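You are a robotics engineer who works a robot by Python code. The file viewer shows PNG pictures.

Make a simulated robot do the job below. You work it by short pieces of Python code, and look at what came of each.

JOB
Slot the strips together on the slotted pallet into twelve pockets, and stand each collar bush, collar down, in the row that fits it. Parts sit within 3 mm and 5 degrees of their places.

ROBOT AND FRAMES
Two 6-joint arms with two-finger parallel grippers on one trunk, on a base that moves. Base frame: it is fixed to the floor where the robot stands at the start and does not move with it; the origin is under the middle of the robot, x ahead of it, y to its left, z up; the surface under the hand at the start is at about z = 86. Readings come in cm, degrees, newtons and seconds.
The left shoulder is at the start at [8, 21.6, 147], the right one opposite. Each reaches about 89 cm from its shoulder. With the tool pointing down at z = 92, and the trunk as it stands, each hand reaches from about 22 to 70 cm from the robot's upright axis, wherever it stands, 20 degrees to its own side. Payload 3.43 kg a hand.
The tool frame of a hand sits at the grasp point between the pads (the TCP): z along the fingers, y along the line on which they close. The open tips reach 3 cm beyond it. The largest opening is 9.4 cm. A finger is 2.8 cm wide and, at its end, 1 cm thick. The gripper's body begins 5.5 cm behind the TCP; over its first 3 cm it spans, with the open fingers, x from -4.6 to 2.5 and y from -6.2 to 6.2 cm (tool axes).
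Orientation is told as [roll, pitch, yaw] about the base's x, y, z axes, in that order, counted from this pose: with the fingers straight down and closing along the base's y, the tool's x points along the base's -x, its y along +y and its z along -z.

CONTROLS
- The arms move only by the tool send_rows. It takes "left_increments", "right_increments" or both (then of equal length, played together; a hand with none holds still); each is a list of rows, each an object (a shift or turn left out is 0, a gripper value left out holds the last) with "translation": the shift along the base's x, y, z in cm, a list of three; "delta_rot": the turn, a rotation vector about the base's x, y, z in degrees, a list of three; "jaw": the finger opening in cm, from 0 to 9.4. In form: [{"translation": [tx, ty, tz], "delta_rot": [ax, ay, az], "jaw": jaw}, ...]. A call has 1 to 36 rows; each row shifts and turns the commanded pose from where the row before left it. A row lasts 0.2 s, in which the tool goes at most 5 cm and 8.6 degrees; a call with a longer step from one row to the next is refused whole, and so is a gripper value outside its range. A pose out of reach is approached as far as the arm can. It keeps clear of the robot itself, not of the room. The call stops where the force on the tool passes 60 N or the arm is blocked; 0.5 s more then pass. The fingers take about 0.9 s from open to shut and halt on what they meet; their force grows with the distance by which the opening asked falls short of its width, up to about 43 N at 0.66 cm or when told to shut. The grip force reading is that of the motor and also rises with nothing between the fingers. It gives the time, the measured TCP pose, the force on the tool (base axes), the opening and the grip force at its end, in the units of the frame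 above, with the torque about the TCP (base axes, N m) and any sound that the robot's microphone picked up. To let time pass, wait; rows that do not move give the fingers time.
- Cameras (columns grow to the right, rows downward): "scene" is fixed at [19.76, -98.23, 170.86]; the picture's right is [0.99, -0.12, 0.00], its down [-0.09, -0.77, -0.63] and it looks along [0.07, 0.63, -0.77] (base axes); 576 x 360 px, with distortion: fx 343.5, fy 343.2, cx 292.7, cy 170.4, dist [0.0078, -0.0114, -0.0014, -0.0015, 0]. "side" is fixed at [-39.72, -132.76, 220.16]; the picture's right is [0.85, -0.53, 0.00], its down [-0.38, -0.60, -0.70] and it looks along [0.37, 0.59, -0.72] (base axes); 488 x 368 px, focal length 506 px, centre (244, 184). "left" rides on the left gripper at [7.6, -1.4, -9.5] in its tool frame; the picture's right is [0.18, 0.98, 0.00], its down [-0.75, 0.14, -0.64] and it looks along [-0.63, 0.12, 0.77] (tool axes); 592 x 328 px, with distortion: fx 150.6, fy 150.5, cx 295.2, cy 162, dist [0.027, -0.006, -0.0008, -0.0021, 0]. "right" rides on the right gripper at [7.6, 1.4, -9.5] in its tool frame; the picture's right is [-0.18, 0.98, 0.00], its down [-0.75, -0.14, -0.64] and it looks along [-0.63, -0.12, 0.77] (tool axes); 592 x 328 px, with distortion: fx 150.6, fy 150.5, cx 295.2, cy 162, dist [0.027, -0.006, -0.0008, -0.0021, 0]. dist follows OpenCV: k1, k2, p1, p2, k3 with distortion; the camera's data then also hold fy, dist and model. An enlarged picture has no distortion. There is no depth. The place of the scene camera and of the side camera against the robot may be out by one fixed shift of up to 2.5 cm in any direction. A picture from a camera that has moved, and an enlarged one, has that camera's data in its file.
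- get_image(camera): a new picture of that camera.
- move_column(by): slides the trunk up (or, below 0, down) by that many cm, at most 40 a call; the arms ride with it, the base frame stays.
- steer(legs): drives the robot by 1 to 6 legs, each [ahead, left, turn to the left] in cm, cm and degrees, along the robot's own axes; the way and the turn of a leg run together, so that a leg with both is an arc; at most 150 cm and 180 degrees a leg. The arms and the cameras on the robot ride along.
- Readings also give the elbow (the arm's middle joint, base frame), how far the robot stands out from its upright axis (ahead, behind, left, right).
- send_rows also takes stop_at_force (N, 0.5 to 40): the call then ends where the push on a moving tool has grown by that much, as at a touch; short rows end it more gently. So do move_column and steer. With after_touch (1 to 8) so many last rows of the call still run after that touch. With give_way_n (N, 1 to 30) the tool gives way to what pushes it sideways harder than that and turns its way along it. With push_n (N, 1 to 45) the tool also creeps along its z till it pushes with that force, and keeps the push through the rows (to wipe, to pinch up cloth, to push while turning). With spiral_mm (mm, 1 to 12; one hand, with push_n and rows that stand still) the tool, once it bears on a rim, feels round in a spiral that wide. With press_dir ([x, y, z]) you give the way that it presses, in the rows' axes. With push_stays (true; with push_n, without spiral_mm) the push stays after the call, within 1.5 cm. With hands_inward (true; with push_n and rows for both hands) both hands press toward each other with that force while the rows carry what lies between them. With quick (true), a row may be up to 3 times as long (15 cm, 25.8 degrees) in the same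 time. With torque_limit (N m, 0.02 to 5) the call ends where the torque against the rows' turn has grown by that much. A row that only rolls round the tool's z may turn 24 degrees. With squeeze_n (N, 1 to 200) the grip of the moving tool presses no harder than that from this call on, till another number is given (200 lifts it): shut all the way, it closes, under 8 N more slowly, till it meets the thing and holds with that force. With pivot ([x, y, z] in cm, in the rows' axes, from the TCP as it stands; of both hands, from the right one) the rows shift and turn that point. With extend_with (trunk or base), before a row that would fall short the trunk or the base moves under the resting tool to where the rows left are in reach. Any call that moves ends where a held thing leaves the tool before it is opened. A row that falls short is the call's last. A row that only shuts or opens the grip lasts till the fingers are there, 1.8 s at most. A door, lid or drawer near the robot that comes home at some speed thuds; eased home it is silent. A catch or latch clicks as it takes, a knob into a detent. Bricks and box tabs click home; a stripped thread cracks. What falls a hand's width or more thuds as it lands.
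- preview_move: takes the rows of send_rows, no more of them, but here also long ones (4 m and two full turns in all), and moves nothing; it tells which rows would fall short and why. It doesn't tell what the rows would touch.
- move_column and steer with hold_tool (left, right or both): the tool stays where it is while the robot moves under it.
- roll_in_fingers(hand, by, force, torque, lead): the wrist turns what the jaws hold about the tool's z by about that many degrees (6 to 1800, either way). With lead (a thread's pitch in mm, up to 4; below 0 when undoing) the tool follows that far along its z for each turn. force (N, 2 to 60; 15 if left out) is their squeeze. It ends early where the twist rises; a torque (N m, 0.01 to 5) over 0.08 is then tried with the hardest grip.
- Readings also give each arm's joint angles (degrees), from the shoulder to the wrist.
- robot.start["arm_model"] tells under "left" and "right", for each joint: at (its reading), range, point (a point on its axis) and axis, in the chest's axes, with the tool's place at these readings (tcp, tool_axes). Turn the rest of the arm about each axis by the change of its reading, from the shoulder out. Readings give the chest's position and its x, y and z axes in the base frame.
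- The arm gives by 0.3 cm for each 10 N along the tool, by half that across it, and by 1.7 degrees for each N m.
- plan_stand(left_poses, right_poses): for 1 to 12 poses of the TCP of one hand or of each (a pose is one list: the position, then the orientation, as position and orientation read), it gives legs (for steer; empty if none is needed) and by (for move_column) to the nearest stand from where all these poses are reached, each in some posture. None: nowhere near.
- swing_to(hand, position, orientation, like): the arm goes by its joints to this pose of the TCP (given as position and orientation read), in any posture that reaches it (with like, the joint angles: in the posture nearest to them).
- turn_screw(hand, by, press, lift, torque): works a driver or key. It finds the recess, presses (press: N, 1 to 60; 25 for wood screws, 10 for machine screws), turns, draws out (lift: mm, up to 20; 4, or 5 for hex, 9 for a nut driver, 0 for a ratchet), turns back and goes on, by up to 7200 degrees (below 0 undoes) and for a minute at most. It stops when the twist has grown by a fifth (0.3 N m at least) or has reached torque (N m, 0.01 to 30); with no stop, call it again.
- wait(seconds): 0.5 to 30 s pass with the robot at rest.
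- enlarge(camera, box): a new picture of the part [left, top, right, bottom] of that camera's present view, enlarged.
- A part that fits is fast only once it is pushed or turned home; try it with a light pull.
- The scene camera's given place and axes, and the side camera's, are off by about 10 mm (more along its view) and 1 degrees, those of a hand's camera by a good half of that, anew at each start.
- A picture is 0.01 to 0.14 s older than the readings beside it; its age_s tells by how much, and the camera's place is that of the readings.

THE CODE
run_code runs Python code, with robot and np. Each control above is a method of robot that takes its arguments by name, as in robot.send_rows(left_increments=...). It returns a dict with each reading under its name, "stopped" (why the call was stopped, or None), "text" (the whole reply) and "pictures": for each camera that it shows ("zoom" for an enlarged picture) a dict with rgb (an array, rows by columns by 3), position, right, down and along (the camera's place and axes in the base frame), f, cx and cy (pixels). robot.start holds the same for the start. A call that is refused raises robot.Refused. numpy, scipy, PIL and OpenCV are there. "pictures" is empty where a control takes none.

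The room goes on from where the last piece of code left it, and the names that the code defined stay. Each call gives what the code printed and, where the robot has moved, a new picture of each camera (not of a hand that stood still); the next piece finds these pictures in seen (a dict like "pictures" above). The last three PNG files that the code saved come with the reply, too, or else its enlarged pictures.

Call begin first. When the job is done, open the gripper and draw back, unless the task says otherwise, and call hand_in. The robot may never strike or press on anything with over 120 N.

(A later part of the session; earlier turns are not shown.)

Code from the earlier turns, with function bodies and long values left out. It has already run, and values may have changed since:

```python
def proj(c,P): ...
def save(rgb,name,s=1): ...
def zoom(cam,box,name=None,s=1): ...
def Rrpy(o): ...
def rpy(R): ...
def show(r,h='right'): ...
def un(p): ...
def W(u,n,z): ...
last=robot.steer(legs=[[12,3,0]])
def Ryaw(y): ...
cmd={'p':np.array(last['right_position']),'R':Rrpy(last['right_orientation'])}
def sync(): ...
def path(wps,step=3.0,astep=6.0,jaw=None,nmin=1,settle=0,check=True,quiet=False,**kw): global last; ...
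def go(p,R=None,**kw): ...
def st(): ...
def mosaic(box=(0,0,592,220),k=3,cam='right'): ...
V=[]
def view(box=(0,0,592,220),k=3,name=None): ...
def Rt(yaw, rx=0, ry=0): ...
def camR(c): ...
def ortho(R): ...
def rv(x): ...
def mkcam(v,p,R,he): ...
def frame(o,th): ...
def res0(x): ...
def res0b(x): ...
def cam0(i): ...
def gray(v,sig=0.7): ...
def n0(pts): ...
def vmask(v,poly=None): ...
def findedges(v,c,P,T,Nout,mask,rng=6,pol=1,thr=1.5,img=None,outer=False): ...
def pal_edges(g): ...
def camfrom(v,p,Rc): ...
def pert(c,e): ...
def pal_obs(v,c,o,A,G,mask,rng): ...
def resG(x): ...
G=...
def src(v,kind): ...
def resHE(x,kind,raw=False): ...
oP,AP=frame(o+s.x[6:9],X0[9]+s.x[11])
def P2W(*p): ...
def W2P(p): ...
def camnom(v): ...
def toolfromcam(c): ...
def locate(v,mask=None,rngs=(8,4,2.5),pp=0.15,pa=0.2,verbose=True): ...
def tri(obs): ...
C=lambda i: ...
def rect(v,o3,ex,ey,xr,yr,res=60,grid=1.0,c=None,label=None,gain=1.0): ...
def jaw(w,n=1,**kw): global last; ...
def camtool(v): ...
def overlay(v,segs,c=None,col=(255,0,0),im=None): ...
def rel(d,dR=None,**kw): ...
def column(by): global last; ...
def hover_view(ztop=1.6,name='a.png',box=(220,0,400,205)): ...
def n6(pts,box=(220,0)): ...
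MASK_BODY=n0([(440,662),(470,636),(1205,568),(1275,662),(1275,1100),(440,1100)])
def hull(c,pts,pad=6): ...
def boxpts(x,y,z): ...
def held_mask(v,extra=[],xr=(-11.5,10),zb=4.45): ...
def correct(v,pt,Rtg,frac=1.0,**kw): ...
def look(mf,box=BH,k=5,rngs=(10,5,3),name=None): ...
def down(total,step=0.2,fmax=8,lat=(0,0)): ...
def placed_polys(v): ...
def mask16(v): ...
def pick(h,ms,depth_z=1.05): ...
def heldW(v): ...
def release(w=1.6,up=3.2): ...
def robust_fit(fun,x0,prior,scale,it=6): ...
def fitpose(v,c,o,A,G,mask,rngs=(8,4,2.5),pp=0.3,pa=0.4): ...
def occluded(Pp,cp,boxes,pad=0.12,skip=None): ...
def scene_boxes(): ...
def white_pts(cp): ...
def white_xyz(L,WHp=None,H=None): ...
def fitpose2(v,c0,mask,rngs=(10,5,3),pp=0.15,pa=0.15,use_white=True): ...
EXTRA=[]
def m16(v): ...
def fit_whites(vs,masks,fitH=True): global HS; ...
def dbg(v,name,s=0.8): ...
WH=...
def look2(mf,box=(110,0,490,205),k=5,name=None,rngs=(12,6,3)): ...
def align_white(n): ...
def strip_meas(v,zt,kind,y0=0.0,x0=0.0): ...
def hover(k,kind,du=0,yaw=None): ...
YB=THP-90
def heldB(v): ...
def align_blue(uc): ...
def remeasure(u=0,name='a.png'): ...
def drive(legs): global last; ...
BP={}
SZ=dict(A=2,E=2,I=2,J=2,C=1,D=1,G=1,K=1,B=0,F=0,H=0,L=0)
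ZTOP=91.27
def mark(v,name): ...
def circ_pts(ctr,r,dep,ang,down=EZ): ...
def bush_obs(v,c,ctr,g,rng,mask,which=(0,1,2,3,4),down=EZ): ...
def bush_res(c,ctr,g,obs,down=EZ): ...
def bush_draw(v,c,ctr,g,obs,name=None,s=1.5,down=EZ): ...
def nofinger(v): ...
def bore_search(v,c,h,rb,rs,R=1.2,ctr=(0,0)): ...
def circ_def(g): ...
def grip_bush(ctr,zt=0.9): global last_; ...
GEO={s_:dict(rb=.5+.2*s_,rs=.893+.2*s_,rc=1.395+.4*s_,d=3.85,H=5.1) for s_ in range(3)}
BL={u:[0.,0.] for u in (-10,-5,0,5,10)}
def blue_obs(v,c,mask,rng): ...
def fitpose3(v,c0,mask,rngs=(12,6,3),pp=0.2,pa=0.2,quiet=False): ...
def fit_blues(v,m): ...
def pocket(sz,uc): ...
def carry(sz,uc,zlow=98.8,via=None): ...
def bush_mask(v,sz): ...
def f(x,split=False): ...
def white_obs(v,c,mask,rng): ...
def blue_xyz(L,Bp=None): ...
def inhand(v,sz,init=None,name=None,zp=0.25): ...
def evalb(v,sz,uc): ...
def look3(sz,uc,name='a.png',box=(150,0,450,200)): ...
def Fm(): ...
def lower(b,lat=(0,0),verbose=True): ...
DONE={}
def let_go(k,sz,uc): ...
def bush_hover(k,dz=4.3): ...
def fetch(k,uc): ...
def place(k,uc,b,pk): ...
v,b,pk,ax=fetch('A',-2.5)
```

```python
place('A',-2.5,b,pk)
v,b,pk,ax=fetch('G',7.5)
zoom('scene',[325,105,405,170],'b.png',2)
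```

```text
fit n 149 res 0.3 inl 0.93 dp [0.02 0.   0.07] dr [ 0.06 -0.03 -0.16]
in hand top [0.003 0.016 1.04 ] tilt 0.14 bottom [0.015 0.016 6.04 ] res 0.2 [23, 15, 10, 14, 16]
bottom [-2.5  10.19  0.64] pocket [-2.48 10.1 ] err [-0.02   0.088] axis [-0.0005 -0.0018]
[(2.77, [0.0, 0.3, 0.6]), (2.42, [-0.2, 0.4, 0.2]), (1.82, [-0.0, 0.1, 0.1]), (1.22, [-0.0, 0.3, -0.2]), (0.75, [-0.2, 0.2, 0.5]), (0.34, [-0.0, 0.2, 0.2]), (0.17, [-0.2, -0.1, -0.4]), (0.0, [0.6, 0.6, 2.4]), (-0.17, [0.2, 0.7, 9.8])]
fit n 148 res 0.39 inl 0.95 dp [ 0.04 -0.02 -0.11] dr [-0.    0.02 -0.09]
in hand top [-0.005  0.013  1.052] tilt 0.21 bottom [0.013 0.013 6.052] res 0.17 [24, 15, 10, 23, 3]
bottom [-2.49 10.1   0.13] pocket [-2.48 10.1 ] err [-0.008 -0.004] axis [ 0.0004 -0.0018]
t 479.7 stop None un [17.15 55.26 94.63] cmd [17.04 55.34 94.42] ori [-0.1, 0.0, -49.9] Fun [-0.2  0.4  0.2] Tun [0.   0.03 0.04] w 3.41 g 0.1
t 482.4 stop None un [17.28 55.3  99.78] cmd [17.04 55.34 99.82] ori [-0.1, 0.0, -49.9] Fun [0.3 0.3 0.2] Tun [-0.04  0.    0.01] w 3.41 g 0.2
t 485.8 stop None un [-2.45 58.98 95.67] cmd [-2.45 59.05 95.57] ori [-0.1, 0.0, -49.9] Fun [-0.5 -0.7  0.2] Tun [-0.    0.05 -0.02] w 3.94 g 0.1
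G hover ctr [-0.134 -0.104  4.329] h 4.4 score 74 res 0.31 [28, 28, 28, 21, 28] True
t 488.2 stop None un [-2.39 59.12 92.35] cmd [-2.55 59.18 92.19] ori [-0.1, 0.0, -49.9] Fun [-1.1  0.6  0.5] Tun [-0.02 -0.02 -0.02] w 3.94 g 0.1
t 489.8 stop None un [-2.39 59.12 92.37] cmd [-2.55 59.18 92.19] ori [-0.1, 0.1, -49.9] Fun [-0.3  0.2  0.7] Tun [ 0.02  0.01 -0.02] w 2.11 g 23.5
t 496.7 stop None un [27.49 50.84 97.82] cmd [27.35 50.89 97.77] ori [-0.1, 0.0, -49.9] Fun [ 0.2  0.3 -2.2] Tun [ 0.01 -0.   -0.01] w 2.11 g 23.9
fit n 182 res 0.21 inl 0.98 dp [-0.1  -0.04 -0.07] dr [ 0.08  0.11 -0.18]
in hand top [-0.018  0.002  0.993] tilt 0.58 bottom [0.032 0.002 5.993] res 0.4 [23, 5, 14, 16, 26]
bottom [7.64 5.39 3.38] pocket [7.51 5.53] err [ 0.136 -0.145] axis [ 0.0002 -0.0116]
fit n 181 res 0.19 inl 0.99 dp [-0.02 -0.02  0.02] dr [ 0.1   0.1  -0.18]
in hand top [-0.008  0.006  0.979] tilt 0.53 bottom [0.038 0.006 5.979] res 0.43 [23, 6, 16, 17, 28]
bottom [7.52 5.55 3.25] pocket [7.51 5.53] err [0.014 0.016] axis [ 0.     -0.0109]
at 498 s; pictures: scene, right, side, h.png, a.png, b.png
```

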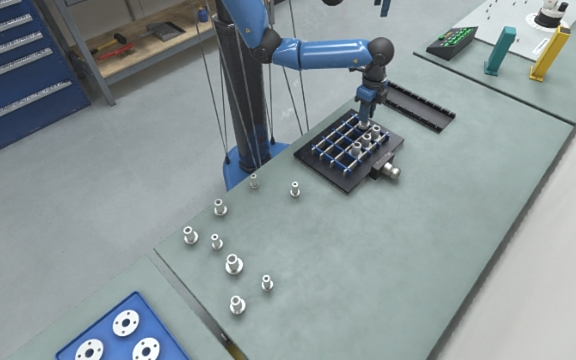

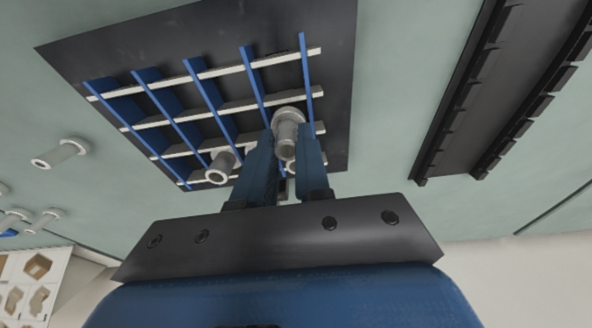

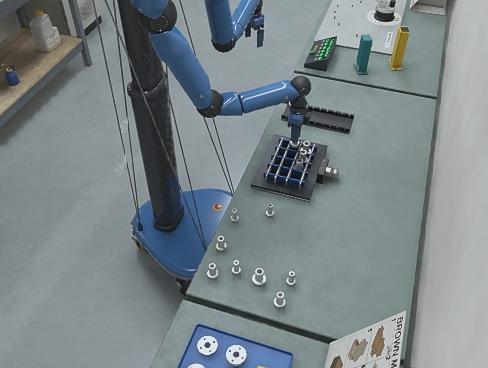

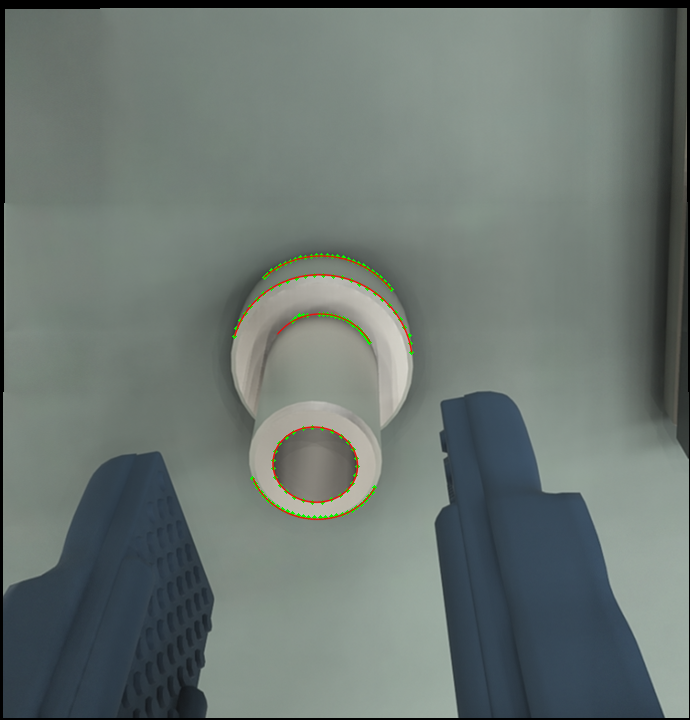

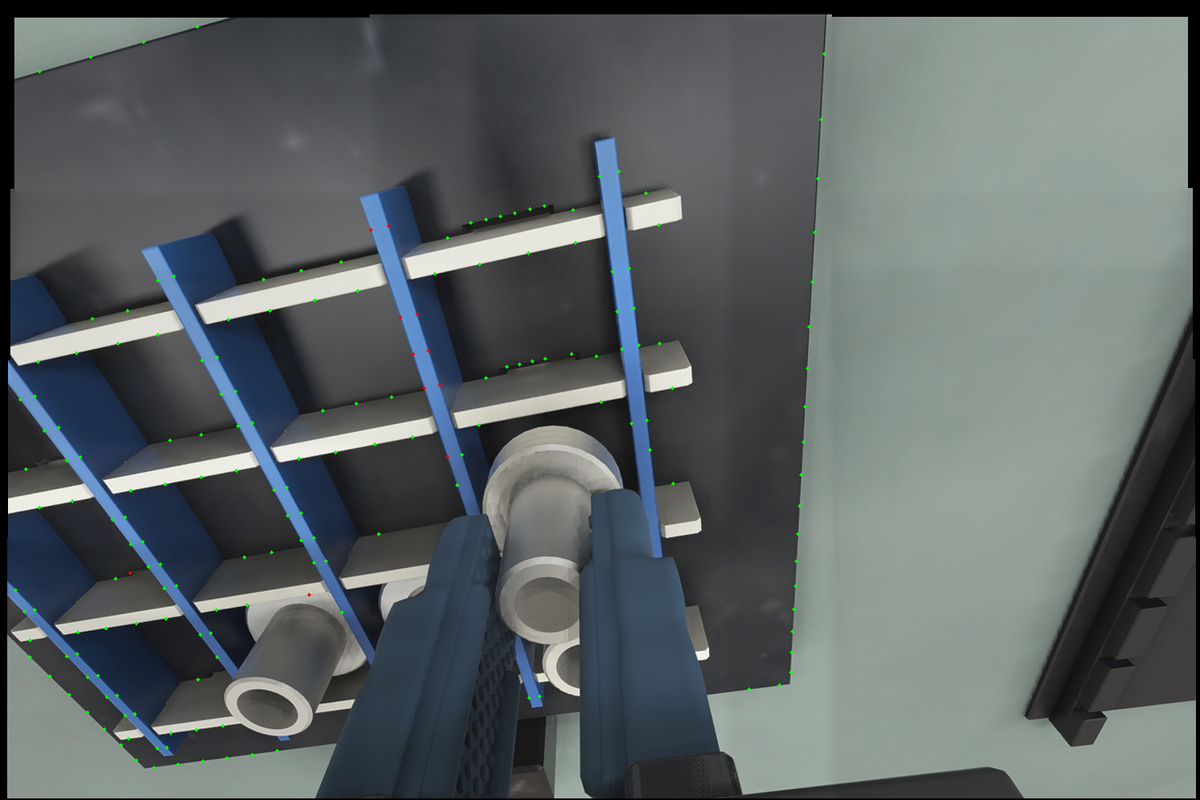

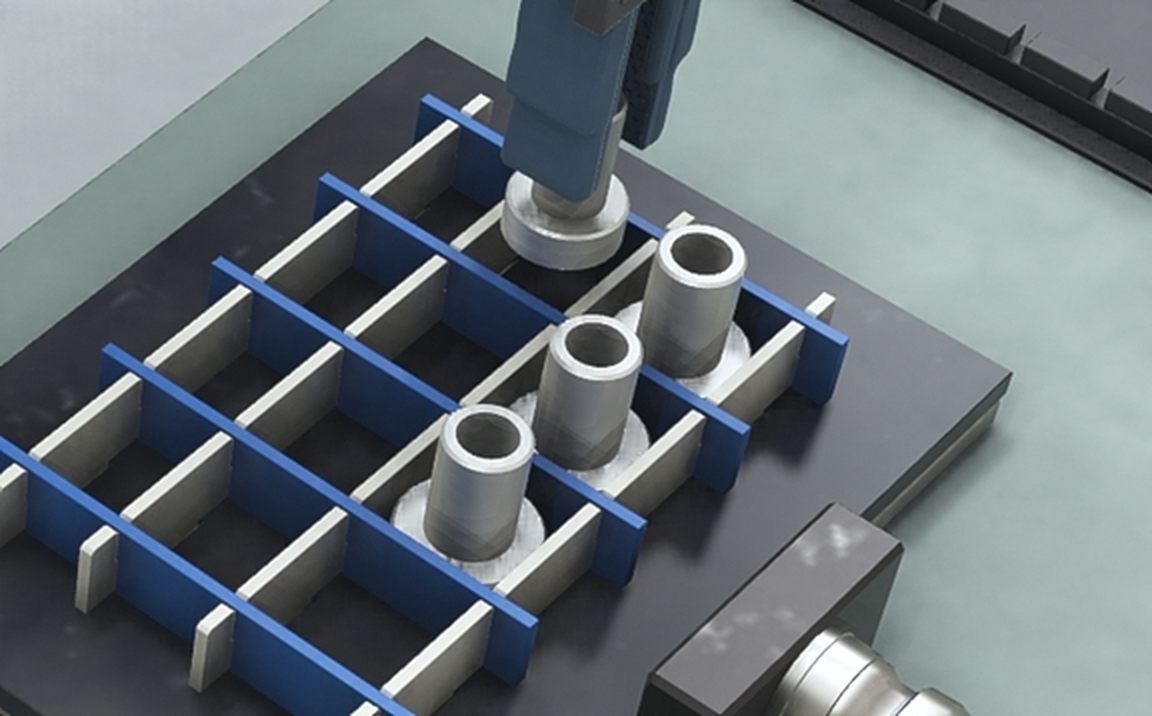

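```python
place('G',7.5,b,pk)
v,b,pk,ax=fetch('C',2.5)
zoom('scene',[325,105,405,170],'b.png',2)
```

```text
fit n 141 res 0.22 inl 0.97 dp [-0.05 -0.05 -0.04] dr [ 0.12  0.12 -0.19]
in hand top [-0.01   0.006  0.984] tilt 0.39 bottom [0.024 0.006 5.984] res 0.24 [23, 14, 11, 19, 8]
bottom [7.58 5.57 0.7 ] pocket [7.51 5.53] err [0.073 0.032] axis [ 0.0003 -0.0088]
STOP stopped in row 4 (right hand): the force on the tool changed by as much as was asked; the commanded pose now lies on the row's line, as far along as the tool got []
[(2.95, [0.1, -0.2, -0.0]), (2.6, [0.5, -0.1, -0.2]), (2.0, [0.2, -0.2, -0.1]), (1.4, [0.2, -0.6, 0.2]), (0.75, [-0.0, -0.3, 0.3]), (0.4, [0.1, -0.4, -0.2]), (0.23, [-0.4, -0.3, -0.2]), (0.06, [-0.5, -0.0, 1.2]), (-0.11, [-1.5, -1.5, 9.3])]
fit n 135 res 0.22 inl 0.97 dp [0.04 0.01 0.  ] dr [ 0.11  0.12 -0.18]
in hand top [-0.009  0.005  0.983] tilt 0.31 bottom [0.018 0.005 5.983] res 0.26 [23, 13, 12, 15, 1]
bottom [7.4  5.51 0.13] pocket [7.51 5.53] err [-0.104 -0.02 ] axis [ 0.0003 -0.0074]
t 512.0 stop None un [27.01 50.86 94.71] cmd [27.08 50.89 94.72] ori [-0.1, 0.0, -49.9] Fun [0.6 0.1 0.1] Tun [-0.01  0.02  0.02] w 3.02 g 0.0
t 514.5 stop None un [ 27.2   50.93 100.1 ] cmd [ 27.08  50.89 100.12] ori [-0.1, 0.0, -49.9] Fun [ 0.2 -0.5  0.4] Tun [-0.01  0.01  0.01] w 3.02 g 0.1
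t 520.7 stop None un [-23.94  39.13  95.36] cmd [-24.01  39.03  95.57] ori [0.1, 0.0, -50.6] Fun [ 0.2 -0.2 -0.9] Tun [-0.02  0.02 -0.01] w 3.94 g 0.0
C hover ctr [0.233 0.097 4.147] h 4.09 score 27 res 0.33 [25, 28, 28, 20, 28] True
t 523.0 stop None un [-24.01  39.16  92.19] cmd [-23.9   38.8   92.37] ori [0.1, 0.0, -50.6] Fun [0.3 0.4 1.1] Tun [ 0.02 -0.01  0.02] w 3.94 g 0.2
t 524.6 stop None un [-23.99  39.18  92.14] cmd [-23.9   38.8   92.37] ori [0.1, 0.0, -50.6] Fun [0.7 0.3 0. ] Tun [-0.02 -0.04 -0.03] w 2.12 g 23.0
t 532.3 stop None un [22.36 51.   97.81] cmd [22.36 50.77 97.77] ori [0.2, 0.1, -50.6] Fun [ 0.1 -0.  -1.2] Tun [-0.03 -0.01  0.04] w 2.12 g 23.2
fit n 220 res 0.25 inl 0.97 dp [ 0.03 -0.01 -0.02] dr [0.02 0.05 0.07]
in hand top [-0.013  0.006  0.894] tilt 0.53 bottom [0.034 0.006 5.894] res 0.48 [21, 9, 19, 19, 28]
bottom [2.7  5.69 3.53] pocket [2.52 5.52] err [0.183 0.174] axis [ 0.0045 -0.0114]
fit n 213 res 0.25 inl 0.97 dp [-0.09 -0.03  0.06] dr [0.   0.05 0.07]
in hand top [-0.011  0.007  0.892] tilt 0.54 bottom [0.036 0.007 5.892] res 0.43 [21, 9, 17, 20, 28]
bottom [2.58 5.45 2.99] pocket [2.52 5.52] err [ 0.066 -0.065] axis [ 0.0045 -0.0112]
at 534 s; pictures: scene, right, side, h.png, a.png, b.png
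```

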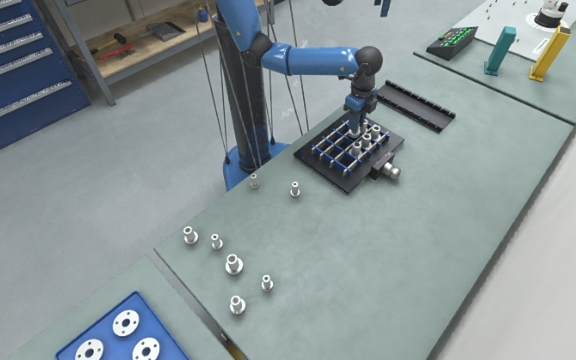

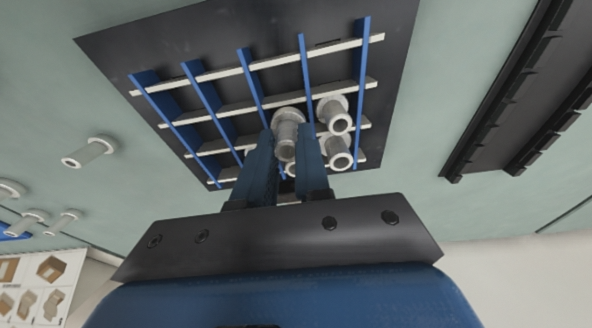

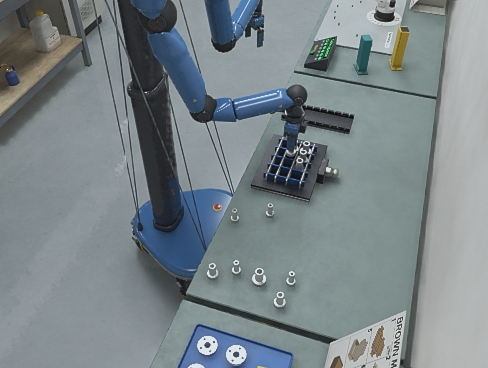

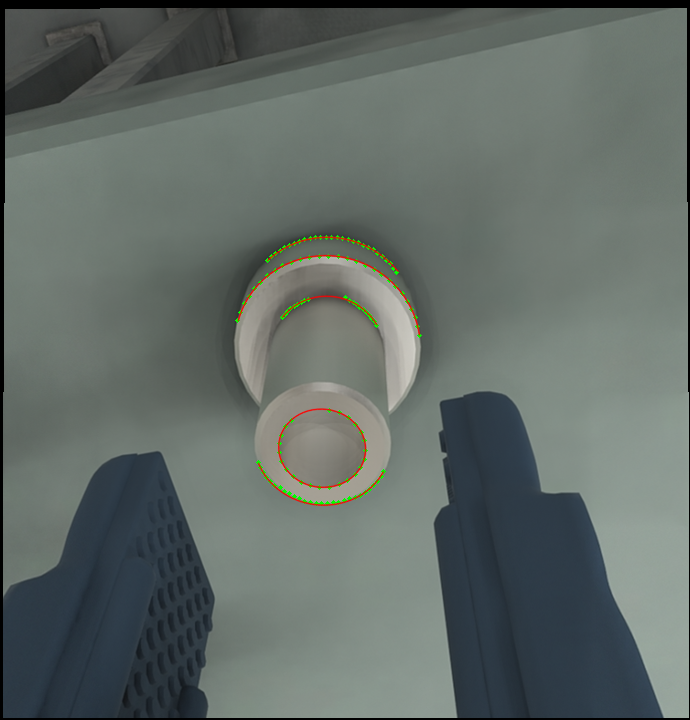

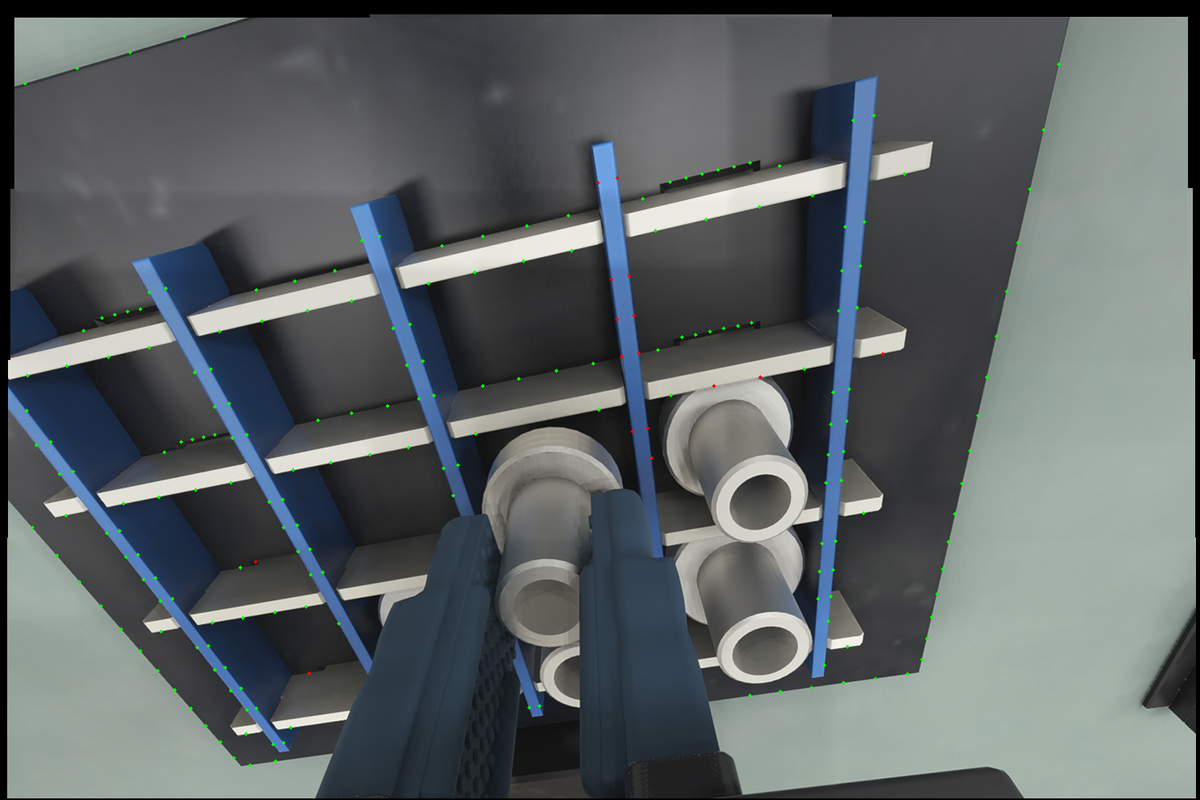

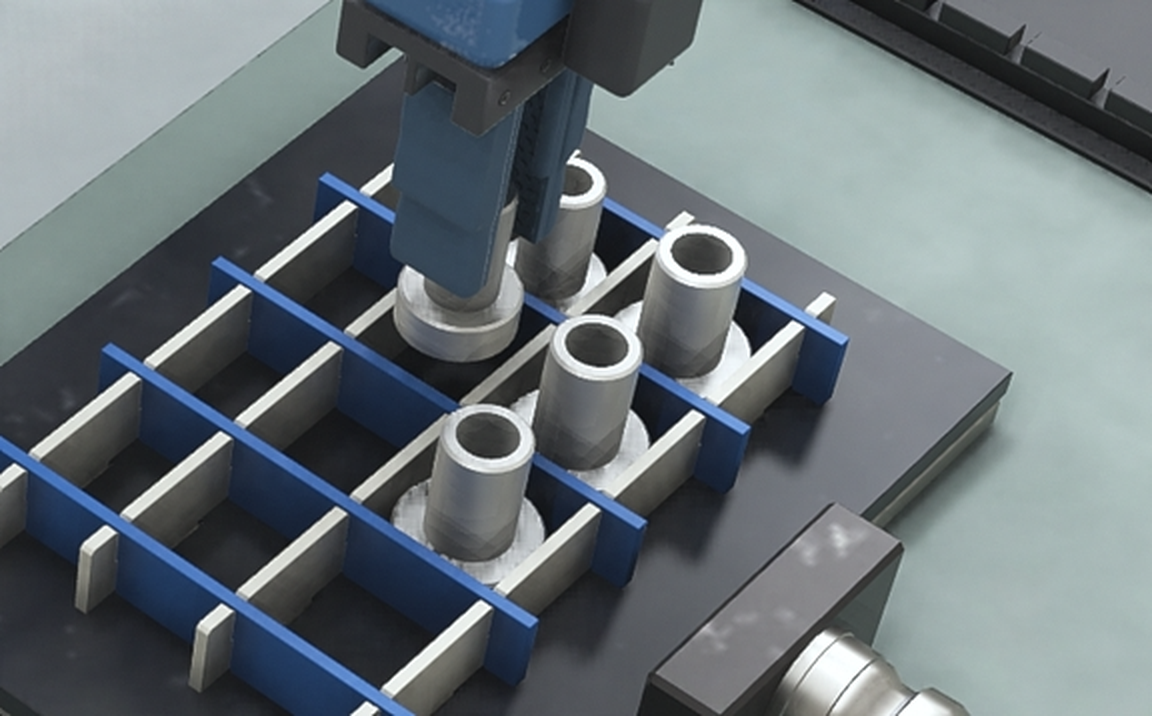

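```python
place('C',2.5,b,pk)
v,b,pk,ax=fetch('F',7.5)
zoom('scene',[325,100,405,165],'b.png',2)
```

```text
fit n 167 res 0.35 inl 0.86 dp [-0.02 -0.11  0.09] dr [0.09 0.13 0.05]
in hand top [0.009 0.016 0.869] tilt 0.01 bottom [0.009 0.016 5.869] res 0.27 [22, 16, 8, 18, 7]
bottom [2.5  5.38 0.74] pocket [2.52 5.52] err [-0.016 -0.142] axis [0.0057 0.0002]
[(2.69, [-0.2, -0.3, -0.1]), (2.34, [-0.1, 0.1, -0.3]), (1.74, [0.2, -0.0, -0.7]), (1.14, [-0.1, -0.1, -0.7]), (0.75, [-0.1, 1.0, -0.1]), (0.44, [0.1, 0.1, -0.7]), (0.27, [-0.1, -0.3, -0.9]), (0.1, [0.1, -0.2, 0.1]), (-0.07, [0.1, -1.5, 5.1])]
fit n 174 res 0.46 inl 0.85 dp [-0.06  0.05  0.  ] dr [ 0.07  0.11 -0.15]
in hand top [0.011 0.014 0.866] tilt -0.08 bottom [0.005 0.014 5.866] res 0.22 [23, 14, 11, 14, 1]
bottom [2.49 5.51 0.15] pocket [2.52 5.52] err [-0.027 -0.008] axis [0.0037 0.0001]
t 547.5 stop None un [22.23 50.82 94.24] cmd [22.14 50.73 94.41] ori [0.1, 0.1, -50.5] Fun [ 0.  -0.4  0.1] Tun [0.   0.   0.02] w 3.03 g 0.0
t 550.1 stop None un [22.06 50.66 99.53] cmd [22.14 50.73 99.81] ori [0.2, 0.0, -50.5] Fun [ 0.1 -0.  -0.1] Tun [0.04 0.   0.  ] w 3.03 g 0.1
t 554.2 stop None un [-5.09 50.27 95.4 ] cmd [-5.39 50.28 95.57] ori [0.2, 0.0, -50.5] Fun [-0.4  0.5  0.2] Tun [-0.01  0.    0.01] w 3.49 g 0.0
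F hover ctr [-0.104 -0.078  4.125] h 4.13 score 56 res 0.31 [28, 28, 28, 14, 28] True
t 556.5 stop None un [-5.41 50.35 92.27] cmd [-5.47 50.38 92.4 ] ori [0.2, 0.1, -50.5] Fun [ 0.3 -0.7 -0.4] Tun [ 0.05 -0.01  0.  ] w 3.49 g 0.1
t 558.3 stop None un [-5.44 50.34 92.26] cmd [-5.47 50.38 92.4 ] ori [0.1, 0.1, -50.5] Fun [-0.6 -1.2  0.2] Tun [ 0.03 -0.02  0.01] w 1.7 g 25.7
t 564.9 stop None un [27.51 46.99 97.63] cmd [27.42 47.08 97.77] ori [0.1, 0.1, -50.5] Fun [-0.2 -0.4 -1. ] Tun [-0.01  0.02 -0.05] w 1.7 g 24.5
fit n 151 res 0.22 inl 0.99 dp [0.02 0.04 0.04] dr [ 0.1   0.03 -0.12]
in hand top [-0.312 -0.801  0.462] tilt -0.25 bottom [-0.334 -0.801  5.462] res 1.46 [8, 1, 2, 5, 8]
bottom [6.91 1.96 3.83] pocket [7.51 1.73] err [-0.599  0.232] axis [0.0023 0.0009]
Traceback (most recent call last):
  File "code73", line 3, in <module>
    v,b,pk,ax=fetch('F',7.5)
              ~~~~~^^^^^^^^^
  File "code69", line 29, in fetch
    v,b,pk,ax=look3(sz,uc,None); assert v['ok'] and v['ih_ok']
                                        ^^^^^^^^^^^^^^^^^^^^^^
AssertionError
at 565 s; pictures: scene, right, side, h.png
```

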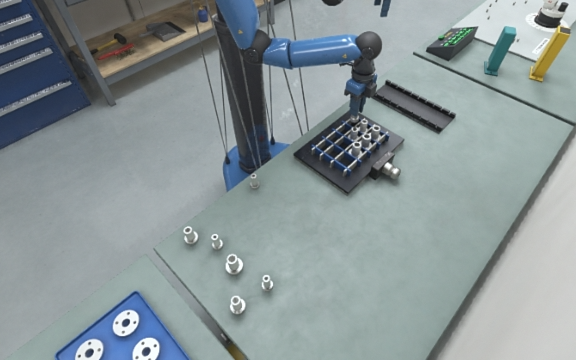

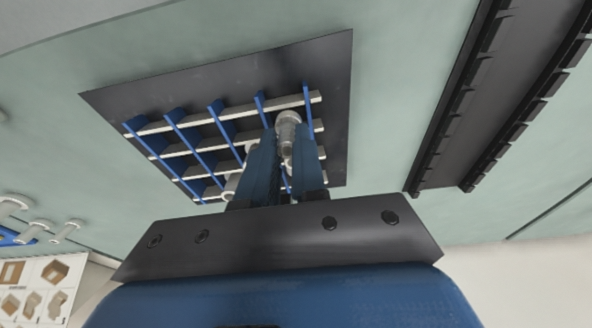

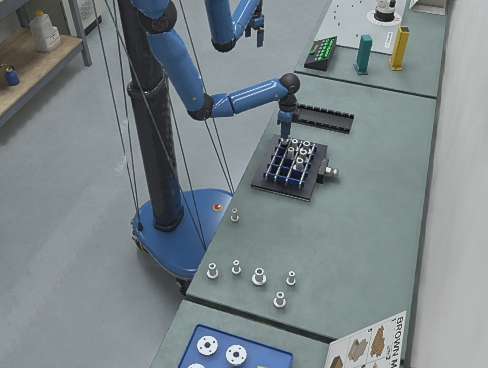

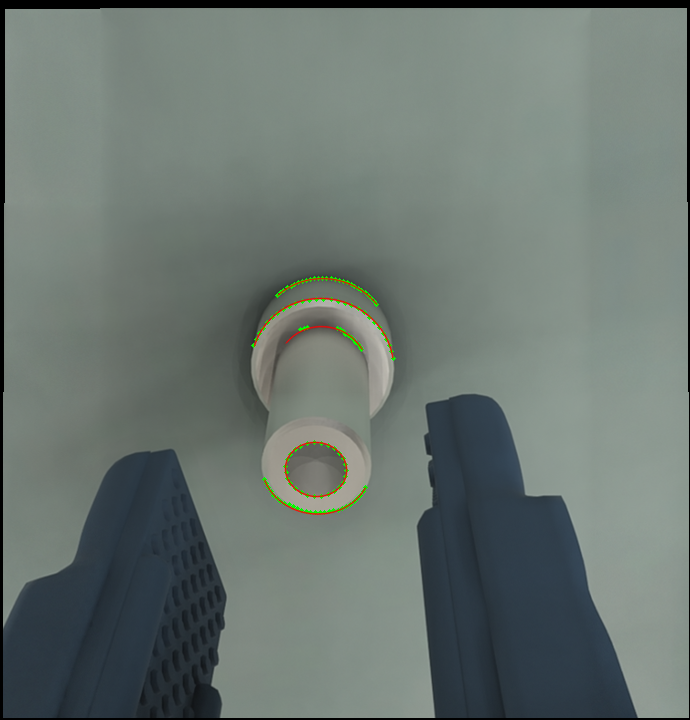

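```python
def inhand(v,sz,init=None,name=None,zp=0.25):
    c=camtool(v); g=GEO[sz]; m=nofinger(v); sc=v['f']/903.6; dn=lambda t:np.array([t,0,1.]); best=None
    for x0 in (0,-0.15,0.15,-0.3,0.3):
      for z0 in (0.95,):
        c0=np.array([x0,0.012,z0]); x=np.zeros(4)
        try:
            for rng in (10,5,3):
                obs=bush_obs(v,c,c0+x[:3],g,max(2.5,rng*sc),m,down=dn(x[3]))
                f=lambda x:np.r_[bush_res(c,c0+x[:3],g,obs,dn(x[3])),(c0[1]+x[1]-0.015)*20]
                x,r,sd=robust_fit(f,x,[.3,.3,zp,.006],rng/4)
        except Exception as e: continue
        score=np.sum(1/(1+(r/0.8)**2))
        if best is None or score>best[0]: best=(score,c0+x[:3],x[3],r,obs)
    score,ctr,tl,r,obs=best; bot=ctr+5.0*dn(tl)
    print('in hand top',ctr.round(3),'tilt',np.degrees(tl).round(2),'bottom',bot.round(3),'res',np.median(abs(r)).round(2),[len(o[1]) for o in obs])
    bush_draw(v,c,ctr,g,obs,None,1.0,dn(tl))
    if name:
        s_=2.0; im=bush_draw(v,c,ctr,g,obs,None,s_,dn(tl)); q=(proj(c,[0,0,3.0])[0]*s_).astype(int); save(im[q[1]-350:q[1]+350,q[0]-300:q[0]+300],name)
    v['ih_ok']=np.median(abs(r))<0.9 and len(r)>35 and abs(ctr[1])<0.1
    return ctr,bot
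v=V[-1]; inhand(v,0,name='a.png'); b,pk,ax=evalb(v,0,7.5)
```

```text
in hand top [-0.033  0.003  1.04 ] tilt 0.55 bottom [0.015 0.003 6.04 ] res 0.43 [21, 7, 19, 13, 28]
fit n 151 res 0.22 inl 0.99 dp [0.02 0.04 0.04] dr [ 0.1   0.03 -0.12]
in hand top [-0.033  0.003  1.04 ] tilt 0.55 bottom [0.015 0.003 6.04 ] res 0.43 [21, 7, 19, 13, 28]
bottom [7.71 1.62 3.26] pocket [7.51 1.73] err [ 0.209 -0.113] axis [ 0.0024 -0.013 ]
at 565 s; pictures: a.png
```

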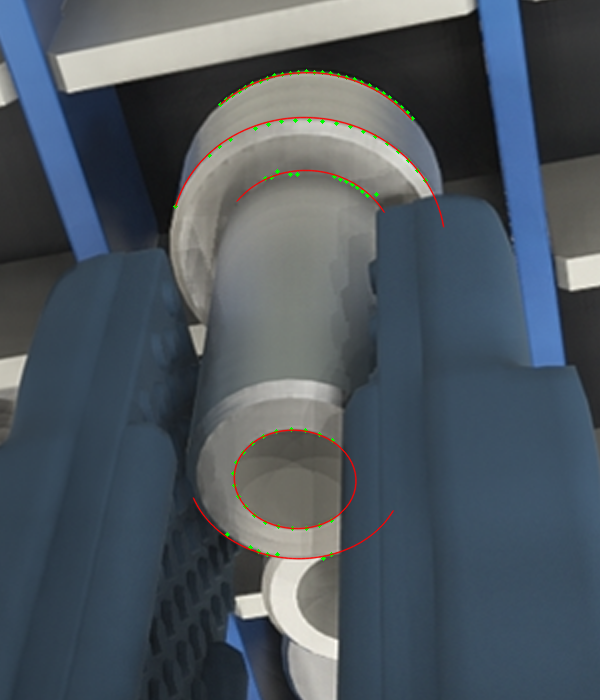

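```python
def centre(sz,uc,b,pk):
    for i in range(3):
        assert np.hypot(*(pk-b[:2]))<1.0
        rel([*(pk-b[:2]),3.1-b[2]],step=0.4,settle=3,stop_at_force=5,quiet=True)
        v,b,pk,ax=look3(sz,uc); assert v['ok'] and v['ih_ok']
        if abs(pk-b[:2]).max()<0.07: break
    return v,b,pk,ax
v,b,pk,ax=centre(0,7.5,b,pk)
place('F',7.5,b,pk)
v,b,pk,ax=fetch('B',2.5)
zoom('scene',[320,100,405,165],'b.png',2)
```

```text
fit n 151 res 0.2 inl 0.97 dp [-0.04  0.11  0.04] dr [ 0.12  0.   -0.14]
in hand top [-0.035  0.002  1.044] tilt 0.55 bottom [0.013 0.002 6.044] res 0.45 [21, 8, 15, 17, 28]
bottom [7.48 1.77 3.13] pocket [7.51 1.73] err [-0.021  0.037] axis [ 0.0019 -0.0134]
fit n 114 res 0.26 inl 0.98 dp [ 0.06  0.07 -0.02] dr [ 0.07  0.04 -0.12]
in hand top [0.009 0.016 0.984] tilt -0.09 bottom [0.001 0.016 5.984] res 0.21 [21, 9, 14, 13, 16]
bottom [7.62 1.84 0.77] pocket [7.51 1.73] err [0.114 0.11 ] axis [ 0.0024 -0.0013]
[(2.83, [0.5, 0.4, 0.4]), (2.48, [0.4, -0.1, -0.1]), (1.88, [0.2, 0.1, -0.6]), (1.28, [0.2, 0.3, 0.1]), (0.75, [0.1, 0.2, -0.1]), (0.47, [0.1, 0.1, -0.5]), (0.3, [0.3, 0.5, -0.1]), (0.13, [0.1, 0.2, 0.1]), (-0.04, [-0.6, -0.3, 3.8])]
fit n 108 res 0.3 inl 0.98 dp [0.08 0.   0.09] dr [ 0.02  0.03 -0.09]
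in hand top [-0.014  0.008  1.017] tilt -0.07 bottom [-0.02   0.008  6.017] res 0.22 [21, 10, 11, 15, 2]
bottom [7.44 1.72 0.13] pocket [7.51 1.73] err [-0.064 -0.01 ] axis [ 0.0022 -0.0008]
t 580.0 stop None un [27.19 46.97 94.26] cmd [27.13 47.07 94.51] ori [0.1, 0.1, -50.5] Fun [-0.5 -1.2 -0.7] Tun [ 0.    0.01 -0.02] w 2.61 g 0.0
t 582.6 stop None un [27.3  46.84 99.85] cmd [27.13 47.07 99.91] ori [0.1, 0.0, -50.5] Fun [-0.2 -0.1  0. ] Tun [-0.01 -0.01 -0.02] w 2.61 g 0.0
t 587.7 stop None un [-11.14  39.2   95.38] cmd [-11.32  39.47  95.57] ori [0.1, 0.1, -50.5] Fun [-0.1  0.2  0. ] Tun [-0.02 -0.02  0.  ] w 3.52 g 0.1
B hover ctr [-0.134 -0.085  4.135] h 4.11 score 33 res 0.27 [28, 28, 28, 12, 28] True
t 590.1 stop None un [-11.28  39.43  92.3 ] cmd [-11.41  39.61  92.39] ori [0.1, 0.1, -50.5] Fun [-0.2 -0.7  0.3] Tun [0.03 0.01 0.02] w 3.52 g 0.2
t 591.7 stop None un [-11.27  39.44  92.25] cmd [-11.41  39.61  92.39] ori [0.1, 0.1, -50.5] Fun [ 0.3 -0.4  0.7] Tun [ 0.05 -0.02  0.01] w 1.7 g 23.9
t 598.6 stop None un [22.69 46.69 97.49] cmd [22.44 46.97 97.77] ori [0.1, 0.1, -50.5] Fun [-0.2  0.4 -1.7] Tun [-0.02  0.01  0.  ] w 1.7 g 23.5
fit n 165 res 0.19 inl 0.93 dp [0.04 0.1  0.08] dr [ 0.07 -0.01 -0.01]
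in hand top [0.006 0.004 0.942] tilt 0.49 bottom [0.049 0.004 5.942] res 0.72 [21, 10, 24, 22, 28]
bottom [2.92 1.46 3.25] pocket [2.52 1.72] err [ 0.407 -0.258] axis [ 0.0017 -0.0115]
fit n 170 res 0.19 inl 0.92 dp [ 0.03 -0.14 -0.04] dr [ 0.06 -0.01 -0.01]
in hand top [0.008 0.003 0.94 ] tilt 0.48 bottom [0.05  0.003 5.94 ] res 0.67 [21, 5, 19, 22, 28]
bottom [2.36 1.71 3.14] pocket [2.52 1.72] err [-0.158 -0.008] axis [ 0.0016 -0.0111]
fit n 171 res 0.21 inl 0.91 dp [-0.01 -0.03  0.  ] dr [ 0.06  0.   -0.02]
in hand top [0.01  0.003 0.938] tilt 0.47 bottom [0.051 0.003 5.938] res 0.67 [21, 7, 20, 21, 28]
bottom [2.51 1.74 3.18] pocket [2.52 1.72] err [-0.008  0.025] axis [ 0.0019 -0.0109]
at 601 s; pictures: scene, right, side, h.png, a.png, b.png
```

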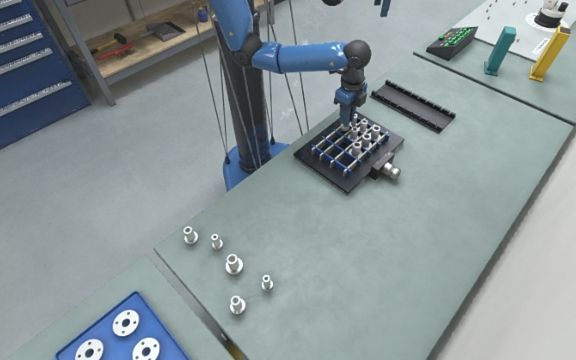

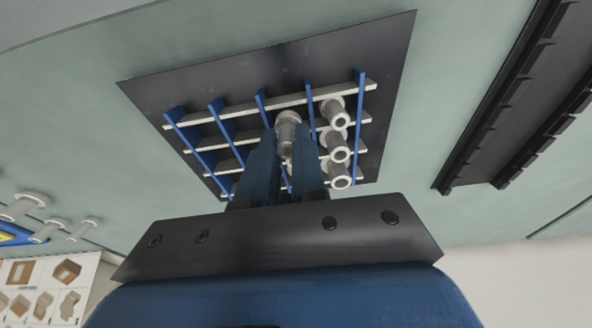

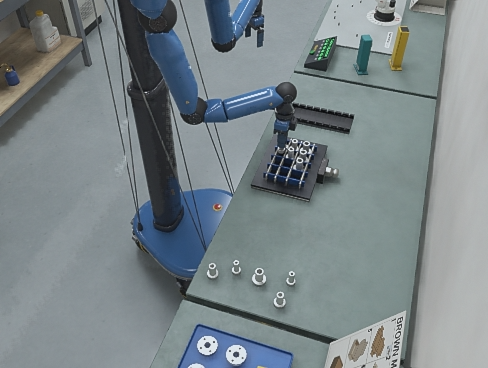

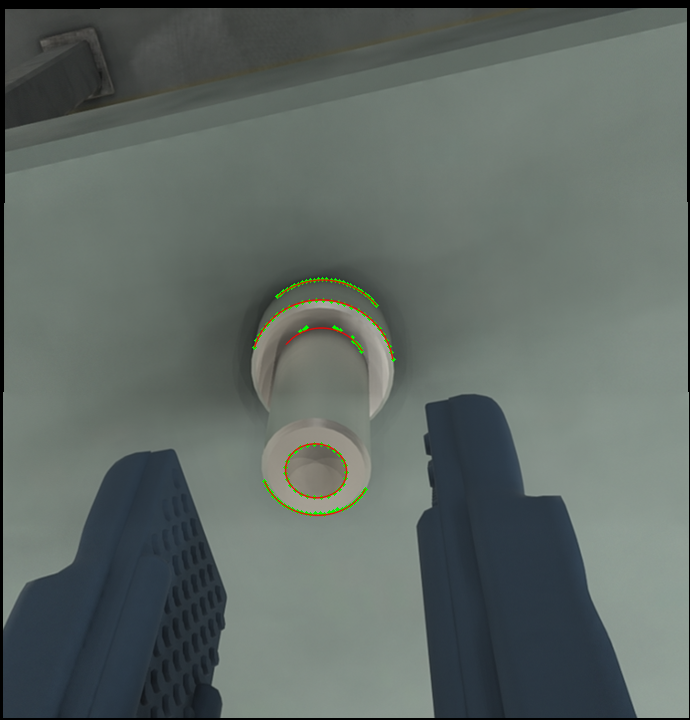

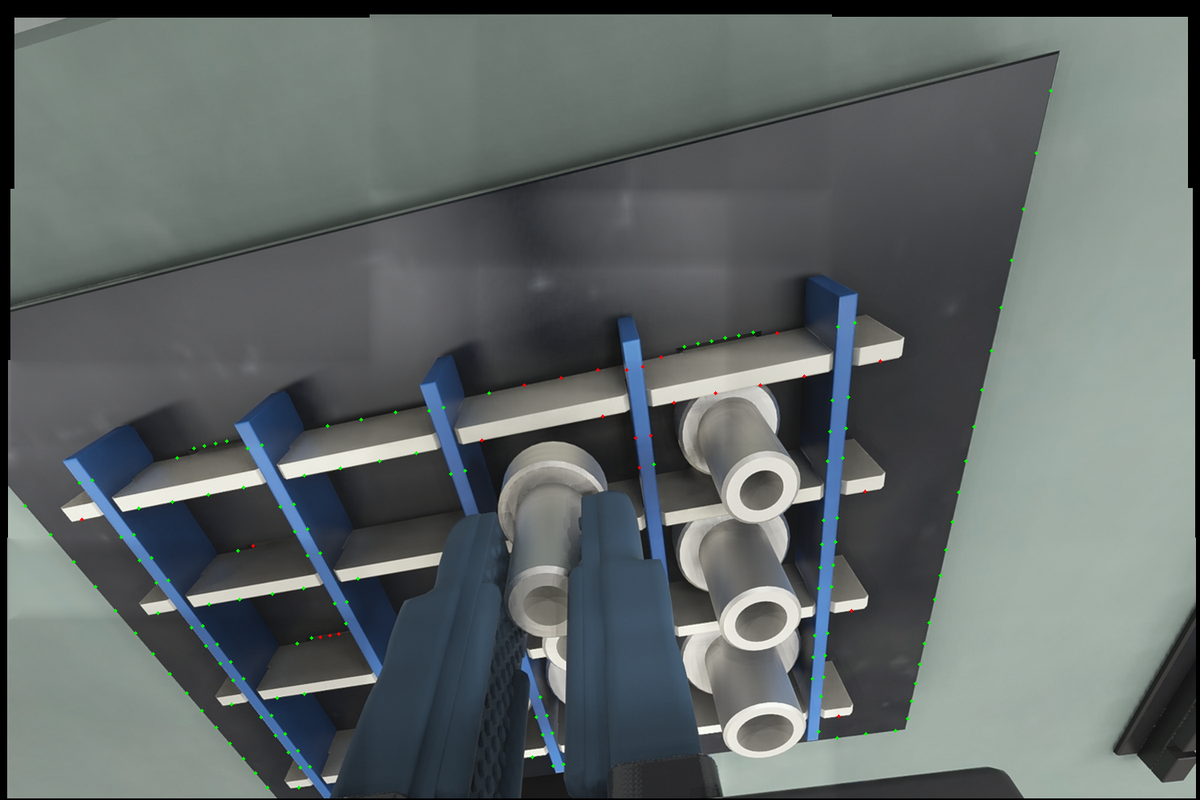

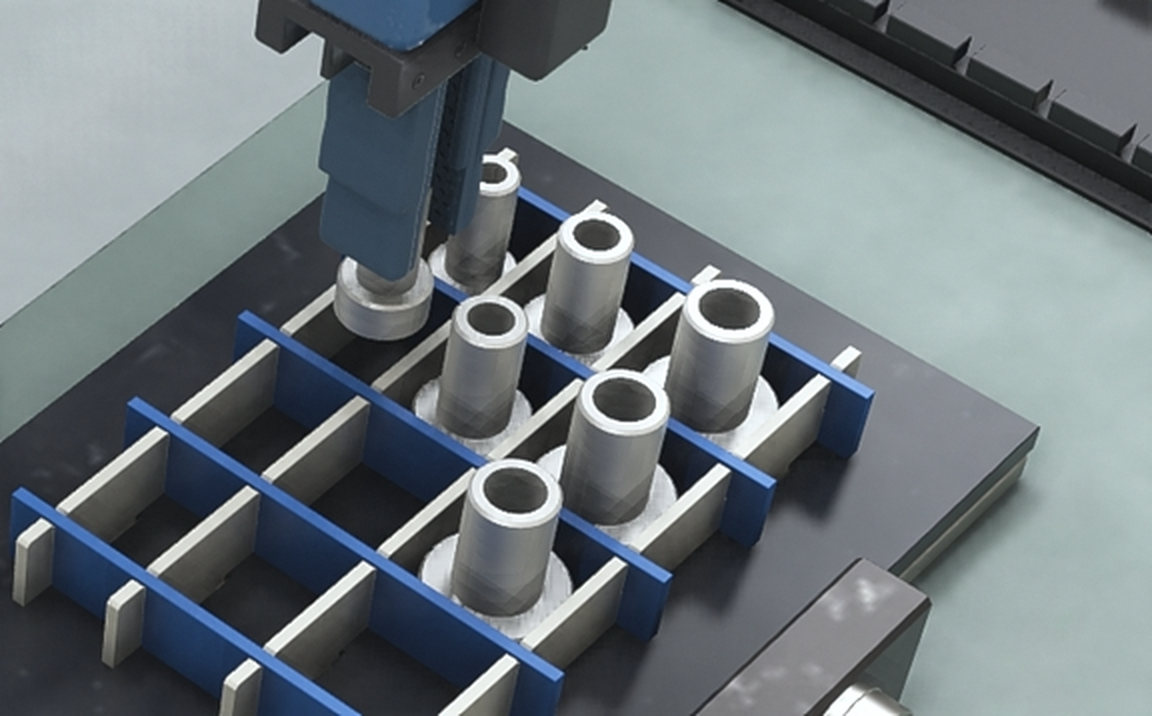

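```python
place('B',2.5,b,pk)
def regrid(name='c.png'):
    v=view((60,0,500,205),k=4); w=last['right_width']/2; c=camtool(v)
    polys=[MASK_BODY]+[hull(c,boxpts((-1.5,1.5),(s_*w,s_*(w+1.3)),(2.95,))+boxpts((-1.6,1.6),(s_*w,s_*(w+1.9)),(0.9,-3.5))) for s_ in(-1,1)]
    m=vmask(v,polys); fitpose3(v,camnom(v),m); v['m']=m
    for rng in (5,3):
        c=v['c']; cp=W2P(c['position']); L,Q,n=white_obs(v,c,m,rng); k=~occluded(white_xyz(L),cp,EXTRA,pad=0.15); L,Q,n=L[k],Q[k],n[k]
        L3,Q3,n3=blue_obs(v,c,m,rng)
        idx,Q1,n1=pal_obs(v,c,oP,AP,G,m,rng); Pp=pal_edges(G)[0]; k=~occluded(Pp[idx],cp,scene_boxes()+EXTRA,pad=0.13); P1=oP+Pp[idx[k]]@AP.T; Q1=Q1[k]; n1=n1[k]
        def f(x):
            cc=pert(c,x[22:])
            return np.r_[np.sum((proj(cc,oP+white_xyz(L,x[:12].reshape(-1,3))@AP.T)-Q)*n,1),np.sum((proj(cc,oP+blue_xyz(L3,x[12:22].reshape(-1,2))@AP.T)-Q3)*n3,1),np.sum((proj(cc,P1)-Q1)*n1,1)]
        x,r,sd=robust_fit(f,np.zeros(28),[.05,.08,.005]*4+[.08,.005]*5+[.1]*6,0.7,8)
        for k_,p in zip(WH,x[:12].reshape(-1,3)): WH[k_]=list(p)
        for k_,p in zip(BL,x[12:22].reshape(-1,2)): BL[k_]=list(p)
        v['c']=pert(c,x[22:])
    print('WH',{k:np.round(p[1:],4).tolist() for k,p in WH.items()},'BL',{k:np.round(p,4).tolist() for k,p in BL.items()},np.median(abs(r)).round(2))
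    fitpose3(v,camnom(v),m); dbg(v,name); return v
go(P2W(-3,6,12),Ryaw(YB),settle=3); regrid()
drive([[0,-20,0]])
v,b,pk,ax=fetch('I',-7.5)
zoom('scene',[315,105,405,175],'b.png',2)
```

```text
fit n 139 res 0.22 inl 0.89 dp [ 0.01 -0.19 -0.02] dr [ 0.04  0.01 -0.02]
in hand top [0.06  0.018 0.873] tilt -0.22 bottom [0.04  0.018 5.873] res 0.17 [21, 10, 10, 16, 7]
bottom [2.52 1.76 0.7 ] pocket [2.52 1.72] err [0.002 0.041] axis [0.002  0.0015]
[(2.88, [0.2, 0.2, -0.2]), (2.53, [-0.0, 0.3, 0.3]), (1.93, [-0.1, 0.7, 0.1]), (1.33, [-0.1, 0.5, 0.2]), (0.75, [-0.4, 0.3, 0.3]), (0.4, [0.2, 0.4, -0.3]), (0.23, [-0.1, 0.6, 0.4]), (0.06, [0.0, -0.1, 4.3])]
fit n 130 res 0.18 inl 0.89 dp [-0.06 -0.01 -0.08] dr [ 0.03  0.   -0.02]
in hand top [0.02  0.005 0.929] tilt -0.01 bottom [0.019 0.005 5.929] res 0.17 [21, 11, 8, 20, 1]
bottom [2.51 1.66 0.11] pocket [2.52 1.72] err [-0.009 -0.053] axis [ 0.0018 -0.0021]
t 613.7 stop None un [22.36 47.05 94.35] cmd [22.19 47.17 94.6 ] ori [0.1, 0.1, -50.5] Fun [ 0.2  0.3 -0.6] Tun [-0.02  0.01  0.  ] w 2.61 g 0.1
t 616.2 stop None un [22.35 47.04 99.78] cmd [ 22.19  47.17 100.  ] ori [0.1, 0.1, -50.5] Fun [ 0.3 -0.4  0.2] Tun [0.03 0.01 0.01] w 2.61 g 0.1
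t 617.4 stop None un [ 16.86  50.98 100.48] cmd [ 16.73  51.13 100.37] ori [0.1, 0.1, -50.5] Fun [-0.  -0.6 -0.1] Tun [-0.01 -0.02  0.  ] w 2.61 g 0.1
fit n 223 res 0.27 inl 0.97 dp [ 0.1   0.14 -0.06] dr [ 0.19 -0.01 -0.1 ]
WH {12.6: [-0.0047, -0.0016], 7.6: [-0.0217, -0.0014], 3.4: [-0.0088, 0.0007], 0.0: [-0.014, -0.0014]} BL {-10: [0.0366, -0.0009], -5: [0.0351, -0.0005], 0: [0.0397, 0.0019], 5: [0.0657, 0.0003], 10: [0.0162, 0.0006]} 0.13
fit n 223 res 0.13 inl 1.0 dp [ 0.15  0.09 -0.05] dr [ 0.08 -0.12 -0.01]
t 619.3 stop None un [ -2.33  50.67 100.51] cmd [ -2.33  50.67 100.51] ori [-0.1, 0.1, -50.1] Fun [-0.1  0.1 -0.4] Tun [ 0.01 -0.02 -0.01] w 2.61 g 0.0
[  7.6   3.3 149.4] [7.73, 2.18, -49.9]
t 624.2 stop None un [-32.66  54.45  95.37] cmd [-32.36  54.33  95.57] ori [0.0, 0.1, -50.1] Fun [ 1.3 -0.6  0. ] Tun [ 0.01 -0.    0.03] w 4.28 g 0.0
I hover ctr [0.107 0.288 4.087] h 4.1 score 19 res 0.28 [20, 28, 28, 23, 28] True
t 626.6 stop None un [-32.45  54.3   92.36] cmd [-32.07  54.23  92.43] ori [0.0, 0.1, -50.1] Fun [ 1.   0.4 -0.1] Tun [ 0.01 -0.02 -0.04] w 4.28 g 0.1
t 628.1 stop None un [-32.44  54.32  92.38] cmd [-32.07  54.23  92.43] ori [0.0, 0.2, -50.1] Fun [-1.2 -0.3  0.8] Tun [0.   0.01 0.01] w 2.52 g 23.7
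t 635.7 stop None un [11.97 55.25 97.78] cmd [12.28 55.14 97.77] ori [0.0, 0.2, -50.1] Fun [-0.   0.5 -1.7] Tun [0.02 0.01 0.02] w 2.52 g 23.3
fit n 117 res 0.19 inl 0.97 dp [ 0.03  0.06 -0.  ] dr [ 0.05 -0.04 -0.14]
in hand top [-0.095  0.008  1.127] tilt 0.28 bottom [-0.07   0.008  6.127] res 0.41 [24, 16, 12, 25, 25]
bottom [-7.66 10.3   3.28] pocket [-7.47 10.1 ] err [-0.197  0.205] axis [-0.0006 -0.0092]
fit n 118 res 0.21 inl 0.97 dp [0.01 0.12 0.03] dr [ 0.07 -0.06 -0.14]
in hand top [-0.1    0.006  1.134] tilt 0.33 bottom [-0.071  0.006  6.134] res 0.42 [24, 17, 10, 25, 24]
bottom [-7.39 10.1   3.09] pocket [-7.47 10.1 ] err [0.073 0.003] axis [-0.0011 -0.0105]
fit n 119 res 0.22 inl 0.97 dp [0.09 0.08 0.04] dr [ 0.07 -0.07 -0.14]
in hand top [-0.102  0.006  1.136] tilt 0.34 bottom [-0.072  0.006  6.136] res 0.41 [24, 17, 11, 26, 24]
bottom [-7.45 10.05  3.09] pocket [-7.47 10.1 ] err [ 0.014 -0.047] axis [-0.0012 -0.0105]
at 638 s; pictures: scene, right, left, side, h.png, a.png, b.png
```

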